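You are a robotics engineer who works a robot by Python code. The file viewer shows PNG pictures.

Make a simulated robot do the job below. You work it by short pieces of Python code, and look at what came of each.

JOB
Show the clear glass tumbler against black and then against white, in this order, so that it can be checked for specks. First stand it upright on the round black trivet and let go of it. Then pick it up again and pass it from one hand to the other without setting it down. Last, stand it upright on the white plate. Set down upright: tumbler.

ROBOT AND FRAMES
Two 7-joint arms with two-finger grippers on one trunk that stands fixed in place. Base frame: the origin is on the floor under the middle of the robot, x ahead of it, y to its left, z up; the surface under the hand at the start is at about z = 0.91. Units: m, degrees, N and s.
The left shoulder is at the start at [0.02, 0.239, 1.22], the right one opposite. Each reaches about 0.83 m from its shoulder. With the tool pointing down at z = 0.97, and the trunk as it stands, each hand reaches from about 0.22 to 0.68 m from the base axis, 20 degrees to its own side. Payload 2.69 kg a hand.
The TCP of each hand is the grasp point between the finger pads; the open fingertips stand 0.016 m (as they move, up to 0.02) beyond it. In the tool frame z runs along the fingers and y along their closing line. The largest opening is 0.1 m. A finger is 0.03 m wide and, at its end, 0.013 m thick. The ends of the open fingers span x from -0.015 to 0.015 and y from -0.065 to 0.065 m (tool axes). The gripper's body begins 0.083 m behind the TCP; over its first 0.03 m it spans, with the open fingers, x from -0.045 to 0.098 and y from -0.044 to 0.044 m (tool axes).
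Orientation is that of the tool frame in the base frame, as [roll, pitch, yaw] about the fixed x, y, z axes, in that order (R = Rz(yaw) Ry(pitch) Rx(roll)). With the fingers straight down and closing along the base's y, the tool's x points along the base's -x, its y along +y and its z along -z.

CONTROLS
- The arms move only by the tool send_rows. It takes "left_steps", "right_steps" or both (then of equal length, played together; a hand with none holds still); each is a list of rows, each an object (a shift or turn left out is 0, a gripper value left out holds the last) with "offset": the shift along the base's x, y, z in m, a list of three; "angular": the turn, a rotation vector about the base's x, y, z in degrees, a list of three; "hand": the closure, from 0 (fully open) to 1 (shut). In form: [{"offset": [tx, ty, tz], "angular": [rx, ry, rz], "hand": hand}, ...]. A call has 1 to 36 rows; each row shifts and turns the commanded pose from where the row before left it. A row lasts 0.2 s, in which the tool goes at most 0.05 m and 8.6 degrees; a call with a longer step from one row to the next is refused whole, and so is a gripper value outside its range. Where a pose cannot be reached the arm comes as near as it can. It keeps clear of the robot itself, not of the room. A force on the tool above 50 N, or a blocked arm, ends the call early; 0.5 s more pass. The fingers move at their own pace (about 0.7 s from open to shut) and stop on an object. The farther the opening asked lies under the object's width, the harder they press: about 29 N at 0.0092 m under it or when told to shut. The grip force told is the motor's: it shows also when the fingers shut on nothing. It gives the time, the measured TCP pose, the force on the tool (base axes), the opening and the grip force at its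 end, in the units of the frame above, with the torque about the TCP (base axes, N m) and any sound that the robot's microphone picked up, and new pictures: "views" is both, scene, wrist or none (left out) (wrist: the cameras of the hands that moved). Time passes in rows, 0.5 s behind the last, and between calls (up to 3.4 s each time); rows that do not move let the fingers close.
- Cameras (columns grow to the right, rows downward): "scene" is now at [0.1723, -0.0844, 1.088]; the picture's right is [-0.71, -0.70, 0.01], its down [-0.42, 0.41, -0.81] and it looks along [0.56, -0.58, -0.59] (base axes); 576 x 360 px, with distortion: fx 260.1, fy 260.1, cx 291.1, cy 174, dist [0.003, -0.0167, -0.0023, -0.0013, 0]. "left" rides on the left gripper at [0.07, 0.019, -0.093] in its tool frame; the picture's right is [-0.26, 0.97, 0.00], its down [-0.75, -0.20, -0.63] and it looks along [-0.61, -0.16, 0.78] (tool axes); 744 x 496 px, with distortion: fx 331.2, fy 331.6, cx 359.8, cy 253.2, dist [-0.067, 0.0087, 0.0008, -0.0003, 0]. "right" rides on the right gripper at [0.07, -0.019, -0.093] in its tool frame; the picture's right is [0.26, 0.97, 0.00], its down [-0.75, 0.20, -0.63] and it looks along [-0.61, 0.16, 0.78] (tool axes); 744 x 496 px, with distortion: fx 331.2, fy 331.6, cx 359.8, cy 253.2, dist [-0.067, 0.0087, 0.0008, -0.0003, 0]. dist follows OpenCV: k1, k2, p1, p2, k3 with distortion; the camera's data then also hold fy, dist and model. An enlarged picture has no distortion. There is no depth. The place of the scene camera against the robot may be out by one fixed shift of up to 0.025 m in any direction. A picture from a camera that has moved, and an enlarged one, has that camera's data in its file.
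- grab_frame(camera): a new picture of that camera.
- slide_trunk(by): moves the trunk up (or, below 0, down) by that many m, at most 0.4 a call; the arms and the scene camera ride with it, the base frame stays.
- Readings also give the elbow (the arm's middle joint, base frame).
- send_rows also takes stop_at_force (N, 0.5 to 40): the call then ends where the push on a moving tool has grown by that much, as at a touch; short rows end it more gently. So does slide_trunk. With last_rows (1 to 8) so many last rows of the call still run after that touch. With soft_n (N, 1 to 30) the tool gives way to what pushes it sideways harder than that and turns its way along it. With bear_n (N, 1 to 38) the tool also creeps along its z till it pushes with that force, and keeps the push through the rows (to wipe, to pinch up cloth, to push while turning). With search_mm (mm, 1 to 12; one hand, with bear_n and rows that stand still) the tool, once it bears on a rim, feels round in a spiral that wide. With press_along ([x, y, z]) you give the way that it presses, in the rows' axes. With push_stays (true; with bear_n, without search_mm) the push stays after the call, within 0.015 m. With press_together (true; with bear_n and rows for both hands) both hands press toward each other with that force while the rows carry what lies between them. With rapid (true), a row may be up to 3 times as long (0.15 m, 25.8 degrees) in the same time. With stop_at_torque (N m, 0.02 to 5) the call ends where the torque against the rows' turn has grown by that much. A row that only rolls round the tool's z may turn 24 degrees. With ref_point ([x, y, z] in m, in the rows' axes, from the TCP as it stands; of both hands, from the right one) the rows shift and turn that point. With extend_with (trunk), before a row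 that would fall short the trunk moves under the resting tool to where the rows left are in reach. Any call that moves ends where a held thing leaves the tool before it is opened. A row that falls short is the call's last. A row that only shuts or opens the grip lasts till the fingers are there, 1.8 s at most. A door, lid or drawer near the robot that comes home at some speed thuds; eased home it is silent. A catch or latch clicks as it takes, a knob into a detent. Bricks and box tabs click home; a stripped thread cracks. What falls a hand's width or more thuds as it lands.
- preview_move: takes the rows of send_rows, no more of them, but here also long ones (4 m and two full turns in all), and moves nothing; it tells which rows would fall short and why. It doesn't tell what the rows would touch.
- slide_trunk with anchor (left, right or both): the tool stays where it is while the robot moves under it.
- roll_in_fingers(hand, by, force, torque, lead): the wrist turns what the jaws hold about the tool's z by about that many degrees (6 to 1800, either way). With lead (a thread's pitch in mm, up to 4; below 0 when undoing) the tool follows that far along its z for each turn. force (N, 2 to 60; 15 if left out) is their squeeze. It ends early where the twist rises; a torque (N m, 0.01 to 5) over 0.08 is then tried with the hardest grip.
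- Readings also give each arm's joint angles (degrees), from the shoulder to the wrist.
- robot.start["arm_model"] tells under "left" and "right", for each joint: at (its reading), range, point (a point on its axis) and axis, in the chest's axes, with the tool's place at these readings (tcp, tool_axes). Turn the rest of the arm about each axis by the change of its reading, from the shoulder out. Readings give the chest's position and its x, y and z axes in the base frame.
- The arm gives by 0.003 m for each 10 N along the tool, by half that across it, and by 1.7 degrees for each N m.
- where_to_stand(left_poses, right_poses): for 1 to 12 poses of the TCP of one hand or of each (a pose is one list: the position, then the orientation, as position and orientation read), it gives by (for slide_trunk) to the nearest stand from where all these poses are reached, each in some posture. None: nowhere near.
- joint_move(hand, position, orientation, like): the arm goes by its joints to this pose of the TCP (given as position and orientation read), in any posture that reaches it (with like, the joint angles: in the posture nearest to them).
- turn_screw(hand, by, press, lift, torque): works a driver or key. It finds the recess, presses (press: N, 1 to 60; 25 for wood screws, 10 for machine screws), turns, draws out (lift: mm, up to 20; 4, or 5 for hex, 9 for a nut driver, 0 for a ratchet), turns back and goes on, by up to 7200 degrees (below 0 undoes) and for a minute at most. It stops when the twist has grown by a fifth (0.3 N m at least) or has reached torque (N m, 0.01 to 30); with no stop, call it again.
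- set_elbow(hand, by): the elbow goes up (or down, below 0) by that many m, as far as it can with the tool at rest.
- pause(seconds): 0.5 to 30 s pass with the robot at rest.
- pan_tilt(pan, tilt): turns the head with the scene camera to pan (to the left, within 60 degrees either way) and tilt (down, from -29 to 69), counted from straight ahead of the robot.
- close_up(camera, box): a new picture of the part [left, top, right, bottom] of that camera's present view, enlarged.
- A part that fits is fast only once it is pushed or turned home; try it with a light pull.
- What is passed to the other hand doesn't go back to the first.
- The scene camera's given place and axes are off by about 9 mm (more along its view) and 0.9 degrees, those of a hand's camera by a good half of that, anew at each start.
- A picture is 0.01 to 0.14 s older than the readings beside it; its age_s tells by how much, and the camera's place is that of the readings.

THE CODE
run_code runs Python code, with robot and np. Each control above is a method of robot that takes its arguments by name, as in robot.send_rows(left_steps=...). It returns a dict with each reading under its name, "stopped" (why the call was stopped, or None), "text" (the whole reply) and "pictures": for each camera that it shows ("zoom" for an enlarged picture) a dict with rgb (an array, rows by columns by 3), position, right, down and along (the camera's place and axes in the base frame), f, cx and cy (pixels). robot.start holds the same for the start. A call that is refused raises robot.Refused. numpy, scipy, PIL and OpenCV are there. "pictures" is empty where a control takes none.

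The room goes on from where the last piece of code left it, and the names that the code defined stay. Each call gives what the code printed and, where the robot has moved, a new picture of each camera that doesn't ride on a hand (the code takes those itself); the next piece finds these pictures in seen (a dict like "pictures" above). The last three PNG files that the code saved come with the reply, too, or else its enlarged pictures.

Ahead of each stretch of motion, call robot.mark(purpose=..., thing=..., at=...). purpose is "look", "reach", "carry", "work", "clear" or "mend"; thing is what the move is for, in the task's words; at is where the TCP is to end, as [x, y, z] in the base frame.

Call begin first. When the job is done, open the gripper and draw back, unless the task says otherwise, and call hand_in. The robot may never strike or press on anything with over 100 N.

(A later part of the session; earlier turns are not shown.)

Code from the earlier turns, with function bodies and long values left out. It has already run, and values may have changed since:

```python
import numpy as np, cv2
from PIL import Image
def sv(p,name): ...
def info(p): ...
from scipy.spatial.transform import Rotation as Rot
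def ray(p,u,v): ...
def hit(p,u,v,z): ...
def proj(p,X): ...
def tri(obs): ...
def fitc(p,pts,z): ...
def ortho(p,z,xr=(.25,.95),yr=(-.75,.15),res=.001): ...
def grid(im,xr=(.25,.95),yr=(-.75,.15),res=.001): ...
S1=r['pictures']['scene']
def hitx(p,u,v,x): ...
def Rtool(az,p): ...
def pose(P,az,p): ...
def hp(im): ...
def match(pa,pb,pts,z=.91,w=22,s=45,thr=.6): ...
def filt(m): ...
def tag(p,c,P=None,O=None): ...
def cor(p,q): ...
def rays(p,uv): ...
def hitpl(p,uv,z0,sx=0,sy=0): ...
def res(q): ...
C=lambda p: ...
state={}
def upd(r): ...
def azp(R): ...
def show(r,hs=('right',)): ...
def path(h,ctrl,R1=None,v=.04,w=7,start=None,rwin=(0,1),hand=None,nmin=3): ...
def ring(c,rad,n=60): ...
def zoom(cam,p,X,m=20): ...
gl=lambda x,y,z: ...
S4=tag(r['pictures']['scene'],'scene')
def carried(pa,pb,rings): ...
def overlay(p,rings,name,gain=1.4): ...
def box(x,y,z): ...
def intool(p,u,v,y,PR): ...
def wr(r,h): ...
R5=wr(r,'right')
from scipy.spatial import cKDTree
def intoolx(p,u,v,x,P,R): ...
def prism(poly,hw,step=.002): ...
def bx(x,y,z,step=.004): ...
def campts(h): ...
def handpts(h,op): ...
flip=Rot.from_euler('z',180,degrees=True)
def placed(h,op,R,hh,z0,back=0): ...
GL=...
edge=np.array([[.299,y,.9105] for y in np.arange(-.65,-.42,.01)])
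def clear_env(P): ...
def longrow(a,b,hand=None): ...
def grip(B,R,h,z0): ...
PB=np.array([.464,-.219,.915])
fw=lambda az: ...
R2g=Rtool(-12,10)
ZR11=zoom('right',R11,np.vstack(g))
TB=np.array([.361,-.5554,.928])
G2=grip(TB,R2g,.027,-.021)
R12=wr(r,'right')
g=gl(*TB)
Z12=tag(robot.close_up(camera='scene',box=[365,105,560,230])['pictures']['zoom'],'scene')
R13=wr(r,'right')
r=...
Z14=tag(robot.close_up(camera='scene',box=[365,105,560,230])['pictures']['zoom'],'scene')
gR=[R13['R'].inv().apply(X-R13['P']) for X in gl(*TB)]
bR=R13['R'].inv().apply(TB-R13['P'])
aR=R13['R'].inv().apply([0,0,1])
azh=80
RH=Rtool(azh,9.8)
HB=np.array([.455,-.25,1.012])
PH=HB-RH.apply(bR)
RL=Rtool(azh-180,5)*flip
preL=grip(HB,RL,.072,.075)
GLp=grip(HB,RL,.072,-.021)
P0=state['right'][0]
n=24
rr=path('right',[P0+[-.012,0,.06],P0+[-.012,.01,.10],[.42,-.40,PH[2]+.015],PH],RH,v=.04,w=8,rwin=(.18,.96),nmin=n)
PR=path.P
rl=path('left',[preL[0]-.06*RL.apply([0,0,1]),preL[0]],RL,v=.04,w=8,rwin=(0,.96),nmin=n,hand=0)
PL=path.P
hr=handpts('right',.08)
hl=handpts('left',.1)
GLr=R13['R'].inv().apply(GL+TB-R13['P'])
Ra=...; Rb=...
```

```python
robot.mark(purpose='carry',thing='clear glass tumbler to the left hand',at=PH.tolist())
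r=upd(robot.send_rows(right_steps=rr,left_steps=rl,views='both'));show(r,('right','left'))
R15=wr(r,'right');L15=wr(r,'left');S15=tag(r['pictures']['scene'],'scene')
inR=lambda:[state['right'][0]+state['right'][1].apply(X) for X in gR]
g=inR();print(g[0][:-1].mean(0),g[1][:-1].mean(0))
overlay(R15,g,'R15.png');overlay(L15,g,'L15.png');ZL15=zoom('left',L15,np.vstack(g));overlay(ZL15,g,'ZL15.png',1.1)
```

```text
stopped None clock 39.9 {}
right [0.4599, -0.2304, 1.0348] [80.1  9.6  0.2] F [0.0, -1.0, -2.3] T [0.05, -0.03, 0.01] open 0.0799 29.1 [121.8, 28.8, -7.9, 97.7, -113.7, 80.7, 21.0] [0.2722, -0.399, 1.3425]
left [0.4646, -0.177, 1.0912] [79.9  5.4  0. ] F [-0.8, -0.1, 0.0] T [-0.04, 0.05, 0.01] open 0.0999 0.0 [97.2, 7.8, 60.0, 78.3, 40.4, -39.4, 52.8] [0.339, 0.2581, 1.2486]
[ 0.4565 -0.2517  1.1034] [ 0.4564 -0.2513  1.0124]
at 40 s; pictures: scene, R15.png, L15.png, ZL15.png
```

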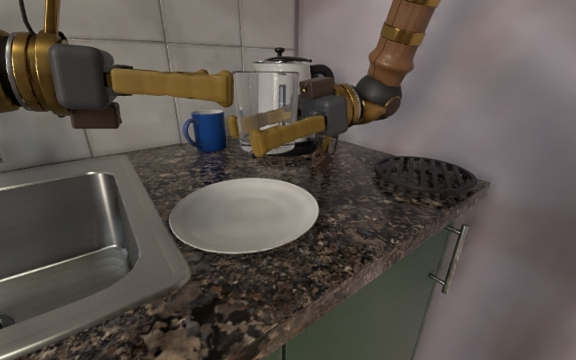

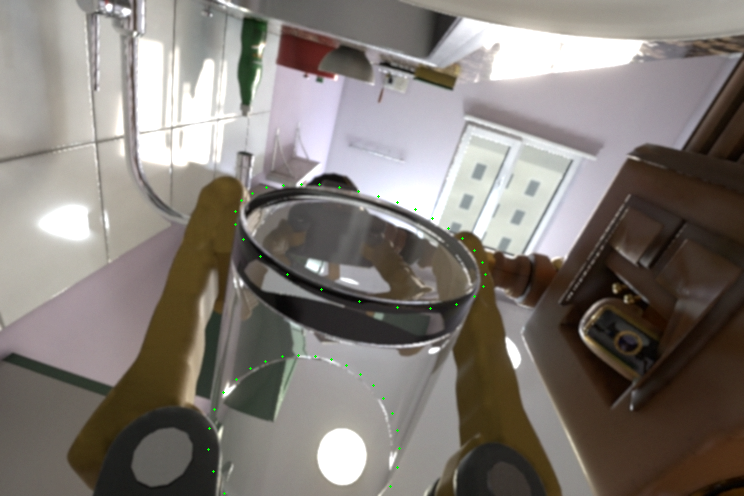

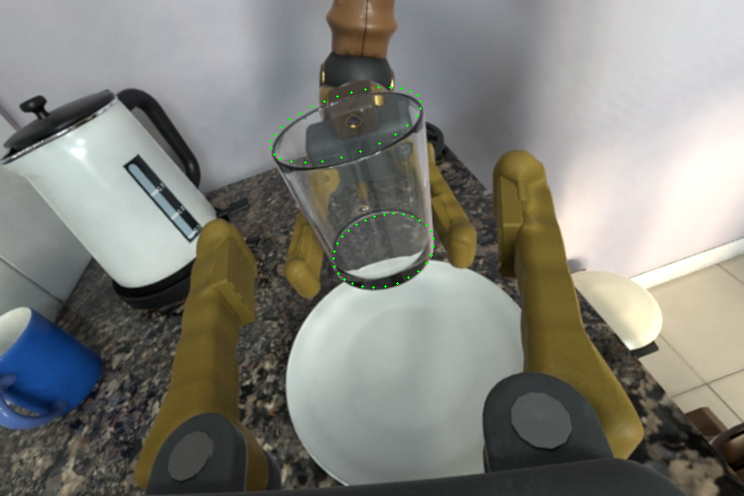

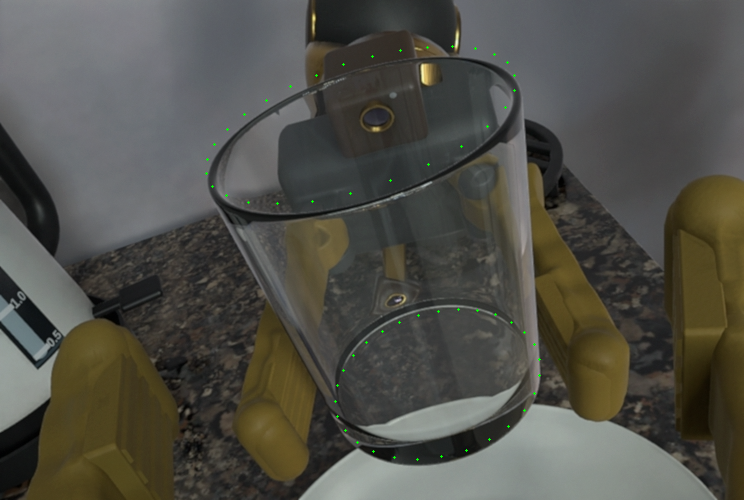

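```python
rimL=[(208,183),(222,150),(260,115),(310,87),(370,66),(430,57),(480,59),(512,76),(522,105),(510,135),(470,166),(420,191),(360,211),(300,222),(255,225),(222,213)]
for z in (1.097,1.099,1.101,1.103,1.105): print(z,fitc(C(ZL15),rimL,z))
plL2=[(286,380),(296,335),(320,300),(440,261),(480,275),(510,298),(296,432),(320,467),(345,485)]
for z in (.927,.931,.935): print(z,fitc(C(L15),plL2,z))
Z15=tag(robot.close_up(camera='scene',box=[170,45,370,170])['pictures']['zoom'],'scene');overlay(Z15,g,'Z15.png',1.2)
ZP=tag(robot.close_up(camera='scene',box=[160,160,330,266])['pictures']['zoom'],'scene');overlay(ZP,[ring([.464,-.219,.931],.099),ring([.464,-.219,.915],.055,30)],'ZP.png',1.1)
```

```text
1.097 (array([ 0.4562, -0.2588,  0.0426]), 0.0012)
1.099 (array([ 0.4564, -0.2539,  0.0414]), 0.0012)
1.101 (array([ 0.4566, -0.2489,  0.0402]), 0.0011)
1.103 (array([ 0.4569, -0.2439,  0.039 ]), 0.0011)
1.105 (array([ 0.4571, -0.239 ,  0.0378]), 0.001)
0.927 (array([ 0.466 , -0.2194,  0.0995]), 0.0007)
0.931 (array([ 0.466 , -0.2171,  0.0979]), 0.0007)
0.935 (array([ 0.466 , -0.2149,  0.0962]), 0.0006)
at 40 s; pictures: Z15.png, ZP.png
```

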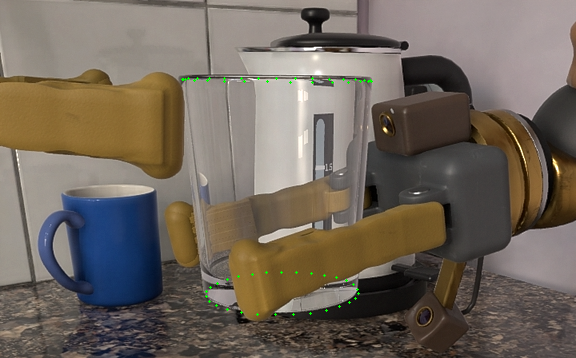

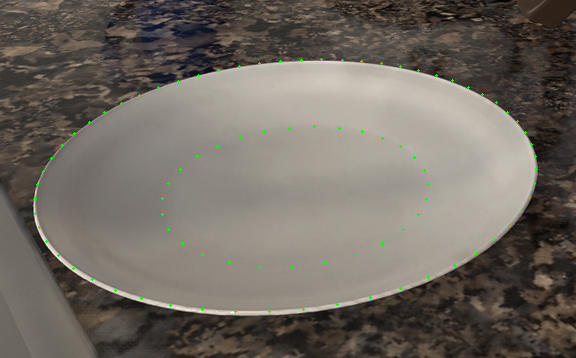

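```python
HB2=np.array([.4567,-.2502,1.0115]);GLp=grip(HB2,RL,.072,-.0215)
robot.mark(purpose='reach',thing='clear glass tumbler',at=GLp[0].tolist())
r=upd(robot.send_rows(left_steps=path('left',[GLp[0]],RL,v=.015),views='both'));show(r,('right','left'));print(GLp[0])
L16=wr(r,'left');g=inR();overlay(L16,g,'L16.png',1.2)
Z16=tag(robot.close_up(camera='scene',box=[170,45,370,170])['pictures']['zoom'],'scene');overlay(Z16,[],'Z16.png',1.2)
print(state['left'][1].inv().apply(g[1][:-1].mean(0)+[0,0,.072]-state['left'][0]))
```

```text
stopped None clock 42.1 {}
right [0.46, -0.2306, 1.0347] [80.   9.6  0.2] F [0.0, 0.0, -3.1] T [0.04, -0.02, -0.02] open 0.0799 29.2 [121.8, 28.8, -7.9, 97.7, -113.6, 80.7, 21.0] [0.2722, -0.399, 1.3425]
left [0.4526, -0.2711, 1.0832] [80.   4.9  0.2] F [0.3, 0.1, 0.4] T [0.03, -0.03, 0.01] open 0.0999 0.0 [93.0, -7.0, 61.9, 64.5, 42.0, -36.7, 54.7] [0.3371, 0.1708, 1.2216]
[ 0.453  -0.2713  1.0816]
[-0.0006 -0.0004 -0.02  ]
at 42 s; pictures: scene, L16.png, Z16.png
```

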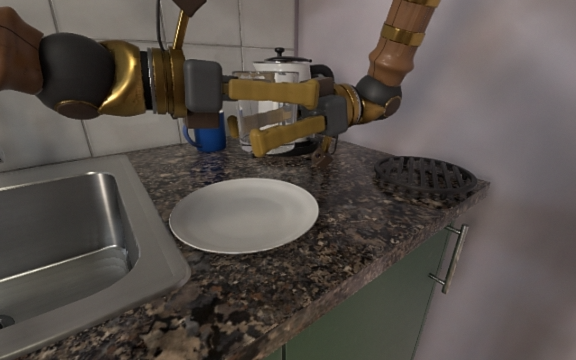

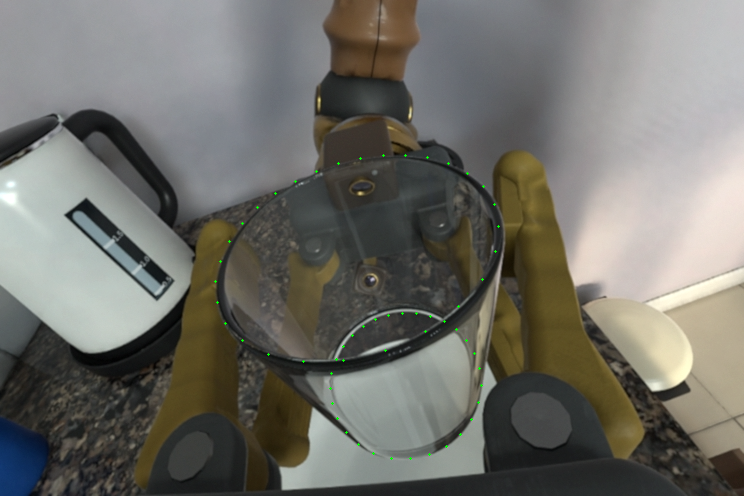

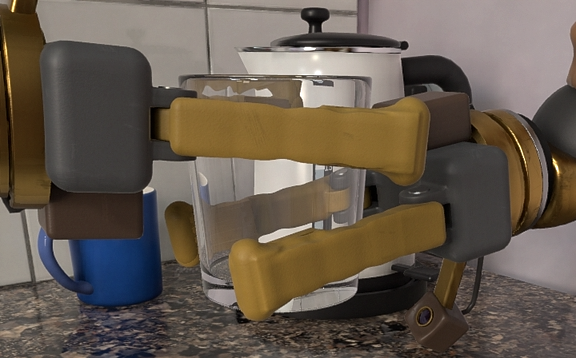

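```python
r=upd(robot.send_rows(left_steps=[{'hand':1.0}],views='wrist'));show(r,('right','left'))
L17=wr(r,'left');g=inR();overlay(L17,g,'L17.png',1.2)
gLft=[state['left'][1].inv().apply(X-state['left'][0]) for X in g]
Z17=tag(robot.close_up(camera='scene',box=[170,45,370,170])['pictures']['zoom'],'scene');overlay(Z17,[],'Z17.png',1.2)
```

```text
stopped None clock 43.6 {}
right [0.46, -0.23, 1.0344] [80.1  9.6  0.2] F [1.1, -0.8, -2.5] T [0.12, 0.07, -0.03] open 0.0799 28.9 [121.7, 28.8, -7.9, 97.5, -113.6, 80.8, 21.0] [0.2722, -0.399, 1.3425]
left [0.4521, -0.271, 1.0832] [79.8  5.   0.1] F [-1.0, 0.4, 0.6] T [-0.04, -0.05, 0.04] open 0.0882 29.0 [93.0, -7.0, 61.8, 64.5, 41.9, -36.7, 54.6] [0.3371, 0.1708, 1.2216]
at 44 s; pictures: scene, L17.png, Z17.png
```

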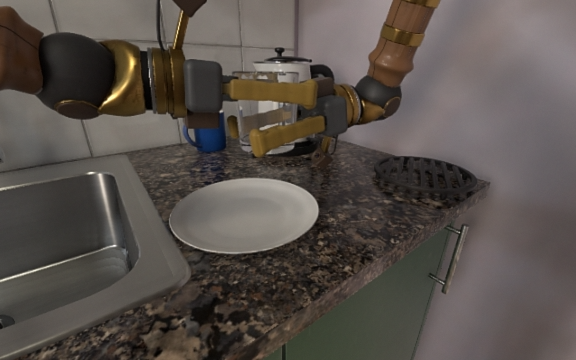

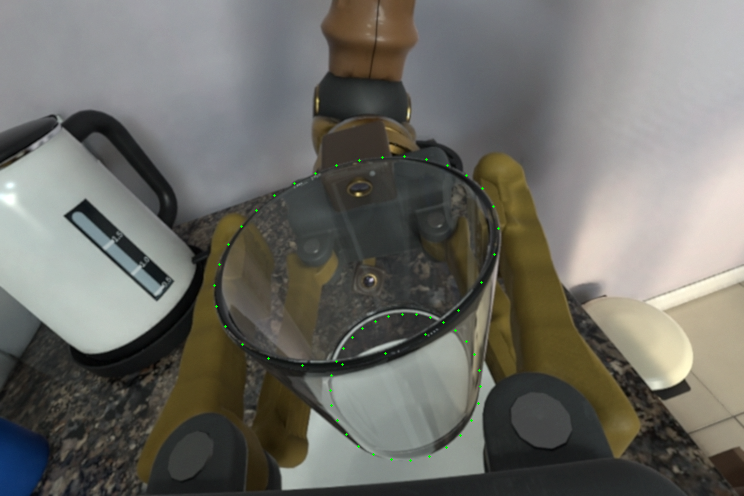

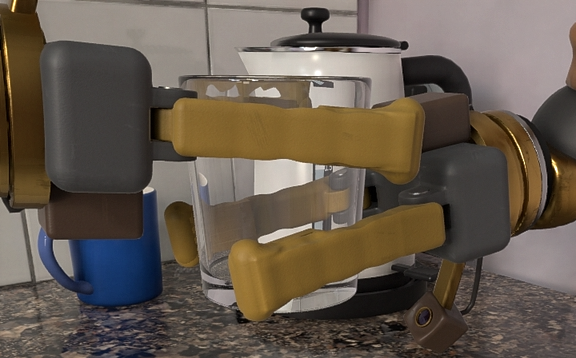

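```python
Pback=state['right'][0]-.15*fw(80)+[-.01,0,.03]
robot.mark(purpose='clear',thing='clear glass tumbler, now in the left hand',at=Pback.tolist())
r=upd(robot.send_rows(right_steps=[{'hand':0.0}],views='none'));show(r,('right','left'));print(r.get('left_mean force'),r.get('right_mean force'))
L18=tag(robot.grab_frame(camera='left')['pictures']['left'],'left')
inL=lambda:[state['left'][0]+state['left'][1].apply(X) for X in gLft]
overlay(L18,inL(),'L18.png',1.2)
```

```text
stopped None clock 44.2 {}
right [0.4603, -0.2294, 1.0347] [80.   9.7 -0.2] F [0.7, -0.3, 0.8] T [0.02, 0.02, 0.0] open 0.0998 0.1 [121.8, 28.7, -7.9, 97.7, -113.6, 80.6, 20.6] [0.2756, -0.3965, 1.343]
left [0.4525, -0.2711, 1.0829] [79.9  4.8  0.1] F [-0.4, 0.0, 0.4] T [-0.05, 0.01, 0.03] open 0.0882 29.3 [93.0, -7.1, 61.8, 64.3, 41.9, -36.9, 54.8] [0.3371, 0.1708, 1.2216]
[-0.6, 0.5, 0.09] [0.55, -0.25, -0.53]
at 44 s; pictures: scene, L18.png
```

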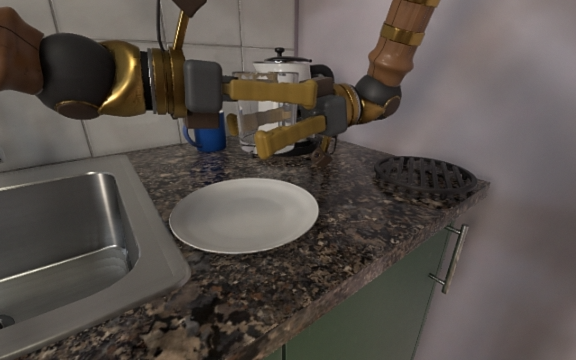

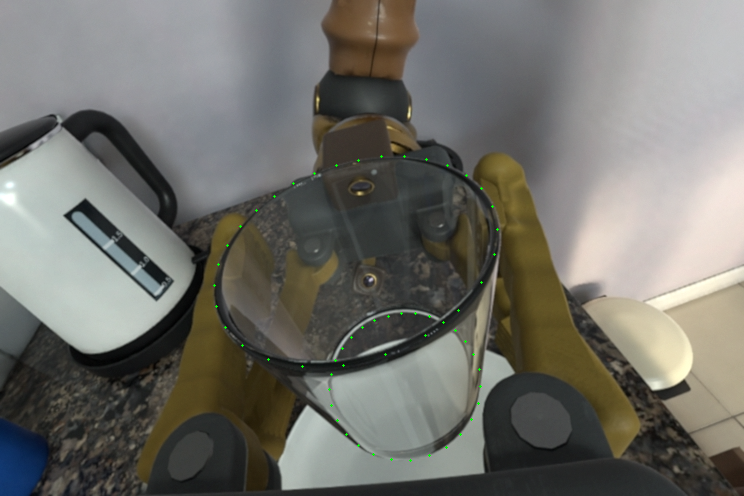

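```python
P0=state['right'][0];Pback=np.array([.405,-.385,1.06]);Rback=Rtool(55,15)
rr=path('right',[P0-.115*fw(80),Pback],Rback,v=.025,w=7,rwin=(.45,1));PR=path.P
bL=gLft[1][:-1].mean(0);PB=np.array([.465,-.2185,.915]);Pp=PB-RL.apply(bL)
rl=path('left',[Pp+[0,0,.07],Pp+[0,0,.011]],RL,v=.018);PL=path.P
k=6;rl=[{} for _ in range(k)]+rl;PL=np.vstack([[PL[0]]*k,PL]);m=len(rl)-len(rr);rr=rr+[{} for _ in range(m)];PR=np.vstack([PR]+[PR[-1:]]*m)
Ra=state['right'][1];hr=handpts('right',.1);hl=np.vstack([handpts('left',.088),RL.inv().apply(GL)+bL]);ds=[]
for i,a_ in enumerate(rr):
    Ra=Rot.from_rotvec(a_.get('angular',[0,0,0]),degrees=True)*Ra
    X=PR[i+1]+Ra.apply(hr);Y=PL[i+1]+RL.apply(hl);ds.append(cKDTree(X[::3]).query(Y[::3])[0].min());print(i,PR[i+1],PL[i+1],clear_env(X),round(ds[-1],4))
pv=robot.preview_move(right_steps=rr,left_steps=rl)['text'];print(pv)
if min(ds)>.003 and 'every row' in pv:
    robot.mark(purpose='carry',thing='clear glass tumbler to the white plate',at=Pp.tolist())
    r=upd(robot.send_rows(right_steps=rr,left_steps=rl,views='both'));show(r,('right','left'))
    L19=wr(r,'left');g=inL();print(g[1][:-1].mean(0));overlay(L19,g,'L19.png',1.2)
    Z19=tag(robot.close_up(camera='scene',box=[130,125,340,256])['pictures']['zoom'],'scene');overlay(Z19,g,'Z19.png',1.1)
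```

```text
0 [ 0.459  -0.2365  1.0347] [ 0.4525 -0.2711  1.0829] [0.0446 0.1976 0.1007 0.1592] 0.0058
1 [ 0.4556 -0.2541  1.035 ] [ 0.4525 -0.2711  1.0829] [0.0449 0.183  0.0979 0.1417] 0.0098
2 [ 0.4504 -0.2774  1.036 ] [ 0.4525 -0.2711  1.0829] [0.0459 0.1648 0.0812 0.1184] 0.0154
3 [ 0.4443 -0.3004  1.0378] [ 0.4525 -0.2711  1.0829] [0.0477 0.149  0.0619 0.0953] 0.0152
4 [ 0.4371 -0.3231  1.0407] [ 0.4525 -0.2711  1.0829] [0.053  0.137  0.0426 0.0743] 0.0211
5 [ 0.4286 -0.345   1.045 ] [ 0.4525 -0.2711  1.0829] [0.0601 0.1275 0.0381 0.0574] 0.0338
6 [ 0.4182 -0.3657  1.0511] [ 0.4536 -0.2665  1.0788] [0.0691 0.1267 0.0466 0.045 ] 0.0524
7 [ 0.4091 -0.3798  1.0571] [ 0.4561 -0.2566  1.0672] [0.0774 0.1286 0.0549 0.0392] 0.0725
8 [ 0.405 -0.385  1.06 ] [ 0.4581 -0.2483  1.0522] [0.0812 0.1274 0.0587 0.0378] 0.0846
9 [ 0.405 -0.385  1.06 ] [ 0.4595 -0.2429  1.0359] [0.0812 0.1274 0.0587 0.0378] 0.0922
10 [ 0.405 -0.385  1.06 ] [ 0.4602 -0.2398  1.0189] [0.0812 0.1274 0.0587 0.0378] 0.0994
11 [ 0.405 -0.385  1.06 ] [ 0.4605 -0.2386  1.0035] [0.0812 0.1274 0.0587 0.0378] 0.1045
12 [ 0.405 -0.385  1.06 ] [ 0.4605 -0.2385  0.9972] [0.0812 0.1274 0.0587 0.0378] 0.1062
every row is in reach
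stopped None clock 47.9 {}
right [0.4036, -0.3851, 1.0591] [55.2 14.9  0.4] F [0.1, 0.0, 0.9] T [-0.01, 0.0, 0.02] open 0.0998 0.0 [141.5, 39.7, -36.0, 108.6, -110.8, 79.5, 18.1] [0.1874, -0.4595, 1.3904]
left [0.4595, -0.2383, 0.9975] [80.   4.7  0.1] F [-0.2, 0.2, 0.5] T [-0.02, -0.01, 0.0] open 0.0882 28.7 [83.0, -5.7, 58.3, 58.3, 39.4, -42.8, 49.1] [0.335, 0.1828, 1.1676]
[ 0.4637 -0.2186  0.9262]
at 48 s; pictures: scene, L19.png, Z19.png
```

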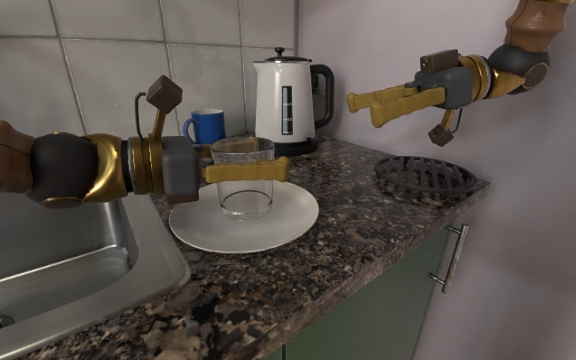

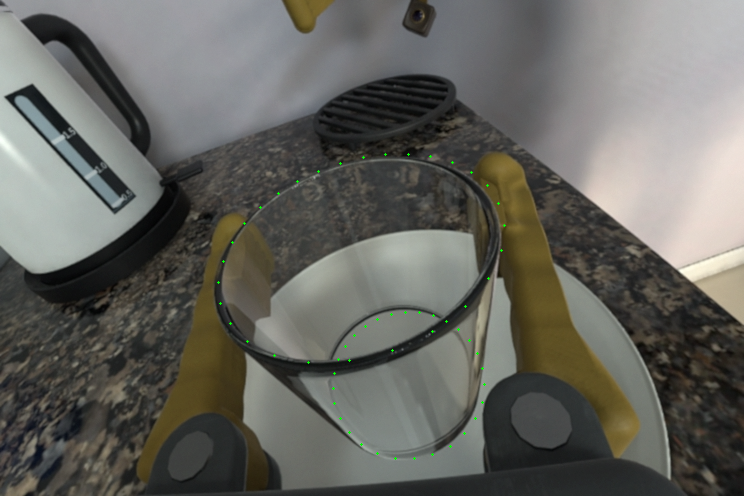

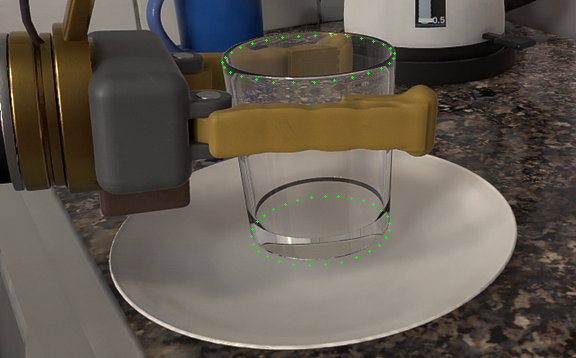

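```python
r=upd(robot.send_rows(left_steps=[{'offset':[0,0,-d]} for d in (.003,.0025,.002,.0015,.0015,.0015)]+[{},{},{}],stop_at_force=3,views='both'));show(r,('left',));print(r.get('left_mean force'))
L20=wr(r,'left');g=inL();print(g[1][:-1].mean(0));overlay(L20,g,'L20.png',1.2)
Z20=tag(robot.close_up(camera='scene',box=[130,125,340,256])['pictures']['zoom'],'scene');overlay(Z20,[],'Z20.png',1.1)
```

```text
stopped stopped in row 8 (left hand): the force on the tool changed by as much as was asked; the commanded pose now lies on the row's line, as far along as the tool got clock 50.1 {}
left [0.4623, -0.2383, 0.9871] [80.1  4.8  0.1] F [-0.8, 1.1, -0.4] T [-0.06, 0.01, 0.0] open 0.0882 29.0 [81.7, -6.4, 57.7, 56.1, 39.1, -44.0, 49.0] [0.331, 0.1791, 1.1567]
[1.24, 0.07, 1.79]
[ 0.4666 -0.2185  0.9159]
at 50 s; pictures: scene, L20.png, Z20.png
```

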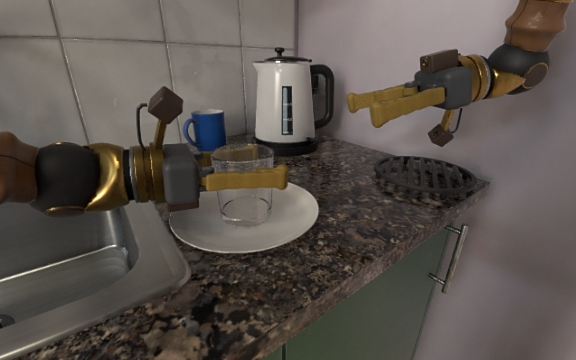

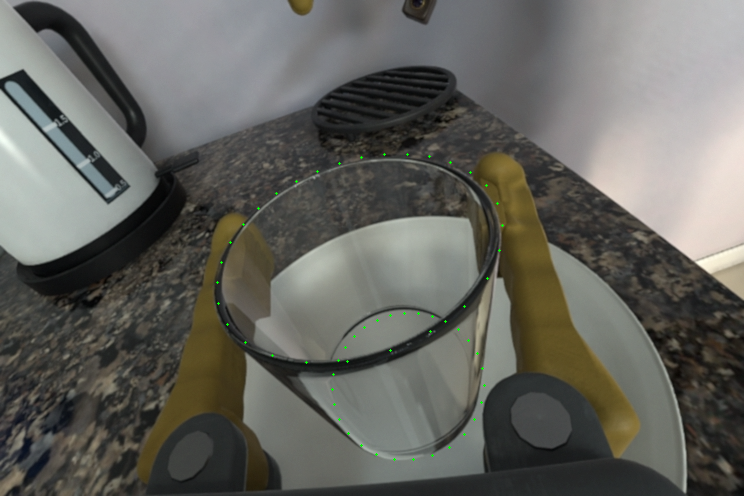

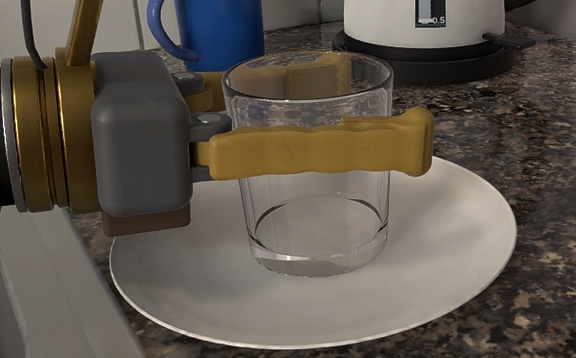

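```python
sp,_=tri([(C(S1),101,242),(C(R5),622,388),(C(R15),245,155)]);print('spout',sp,_)
P0=state['left'][0]+[0,0,-.0012];Pend=np.array([.465,-.075,1.07]);wrist=Pend-.205*RL.apply([0,0,1]);print(wrist,np.linalg.norm(wrist-sp))
rows=[{'hand':0.0}]+path('left',[P0-.12*RL.apply([0,0,1])+[0,0,.012],Pend],RL,v=.025,start=(P0,state['left'][1]))
print(np.round(RL.inv().apply(path.P-P0),4))
rows=[{'hand':0.0}]+path('left',[P0-.07*RL.apply([0,0,1])+[0,0,.005],P0-.13*RL.apply([0,0,1])+[0,0,.03],Pend],RL,v=.025,start=(P0,state['left'][1]))
print(np.round(RL.inv().apply(path.P-P0),4))
pv=robot.preview_move(left_steps=rows)['text'];print(pv)
if np.linalg.norm(wrist-sp)>.12 and 'every row' in pv:
    r=upd(robot.send_rows(left_steps=[{'offset':[0,0,-.0012]}],views='none'));show(r,('left',))
    robot.mark(purpose='clear',thing='clear glass tumbler on the white plate',at=Pend.tolist())
    r=upd(robot.send_rows(left_steps=rows,views='both'));show(r,('left','right'))
    L21=wr(r,'left');S21=tag(r['pictures']['scene'],'scene');g=gl(.466,-.2185,.915);overlay(L21,g,'L21.png',1.2)
    Z21=tag(robot.close_up(camera='scene',box=[130,125,340,256])['pictures']['zoom'],'scene');overlay(Z21,[],'Z21.png',1.1)
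    Image.fromarray(np.vstack([S4['rgb'],S21['rgb']]).astype(np.uint8)).save('cmp.png')
```

```text
spout [0.6617 0.146  1.1176] [np.float64(0.00021609300919923257), np.float64(0.0018357724247911025), np.float64(0.0020463903514969105)]
[0.5005 0.1261 1.0879] 0.165116844599883
[[ 0.      0.      0.    ]
 [ 0.0007  0.     -0.0067]
 [ 0.0028  0.0002 -0.0229]
 [ 0.0067  0.0011 -0.0461]
 [ 0.0122  0.0026 -0.0694]
 [ 0.0194  0.005  -0.0922]
 [ 0.0286  0.0084 -0.1141]
 [ 0.0401  0.013  -0.1346]
 [ 0.0539  0.0188 -0.1528]
 [ 0.0649  0.0236 -0.1639]
 [ 0.0697  0.0257 -0.168 ]]
[[ 0.      0.      0.    ]
 [ 0.0005  0.     -0.0068]
 [ 0.002  -0.     -0.0234]
 [ 0.0048  0.     -0.0473]
 [ 0.0089 -0.     -0.0715]
 [ 0.0151 -0.     -0.0952]
 [ 0.0253  0.0016 -0.1173]
 [ 0.0391  0.0076 -0.1366]
 [ 0.0542  0.016  -0.1533]
 [ 0.0651  0.0228 -0.1638]
 [ 0.0697  0.0257 -0.168 ]]
every row is in reach
stopped None clock 50.5 {}
left [0.4622, -0.2383, 0.9871] [80.   4.6  0. ] F [0.9, -0.5, 0.6] T [-0.07, 0.0, -0.01] open 0.0882 28.6 [81.6, -6.4, 57.8, 56.1, 39.1, -44.0, 48.9] [0.331, 0.1791, 1.1567]
stopped None clock 54.1 {}
left [0.4653, -0.0741, 1.0684] [80.1  4.8 -0. ] F [0.8, 0.0, 1.1] T [0.0, -0.01, 0.0] open 0.1001 0.1 [97.9, 21.4, 54.8, 86.9, 37.8, -45.6, 48.5] [0.3293, 0.3335, 1.247]
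right [0.4028, -0.3852, 1.0605] [55.1 14.9  0.3] F [0.0, -0.1, -0.8] T [0.01, 0.01, 0.05] open 0.0998 0.0 [141.6, 39.6, -36.0, 108.7, -110.7, 79.4, 18.0] [0.1874, -0.4595, 1.3904]
at 54 s; pictures: scene, L21.png, Z21.png, cmp.png
```

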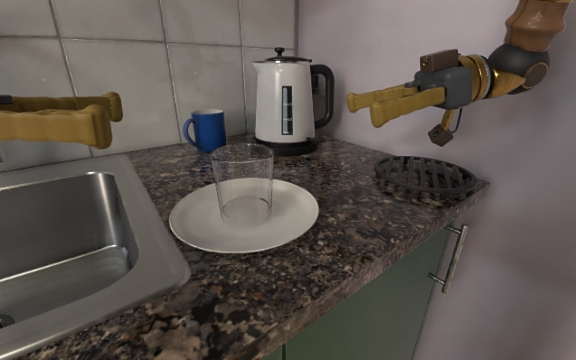

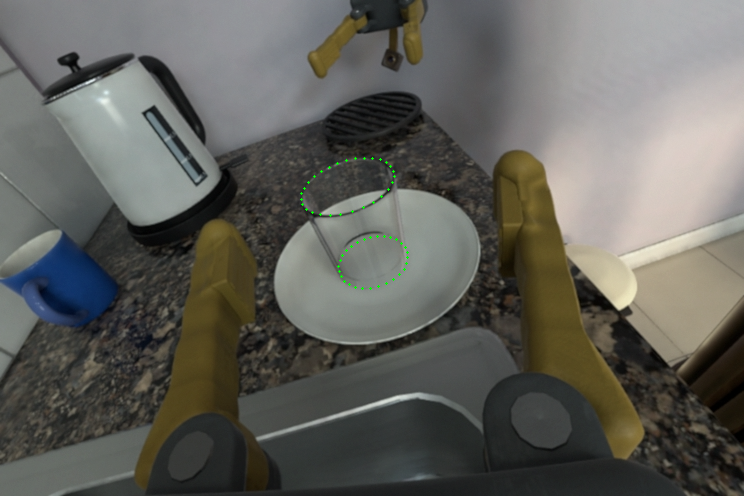

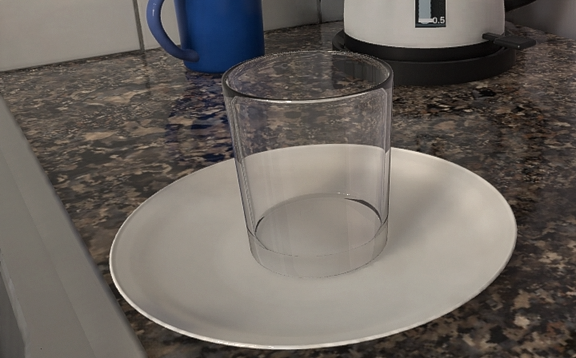

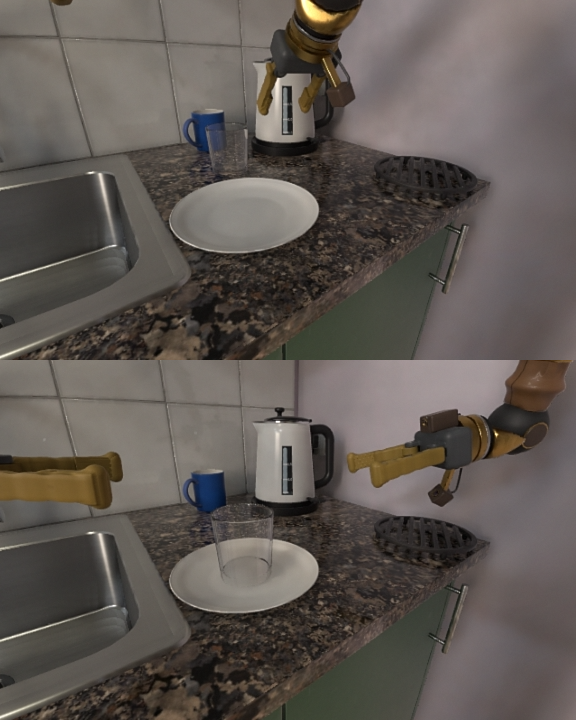

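Request:
hand_in()

```text
Handed in.
```

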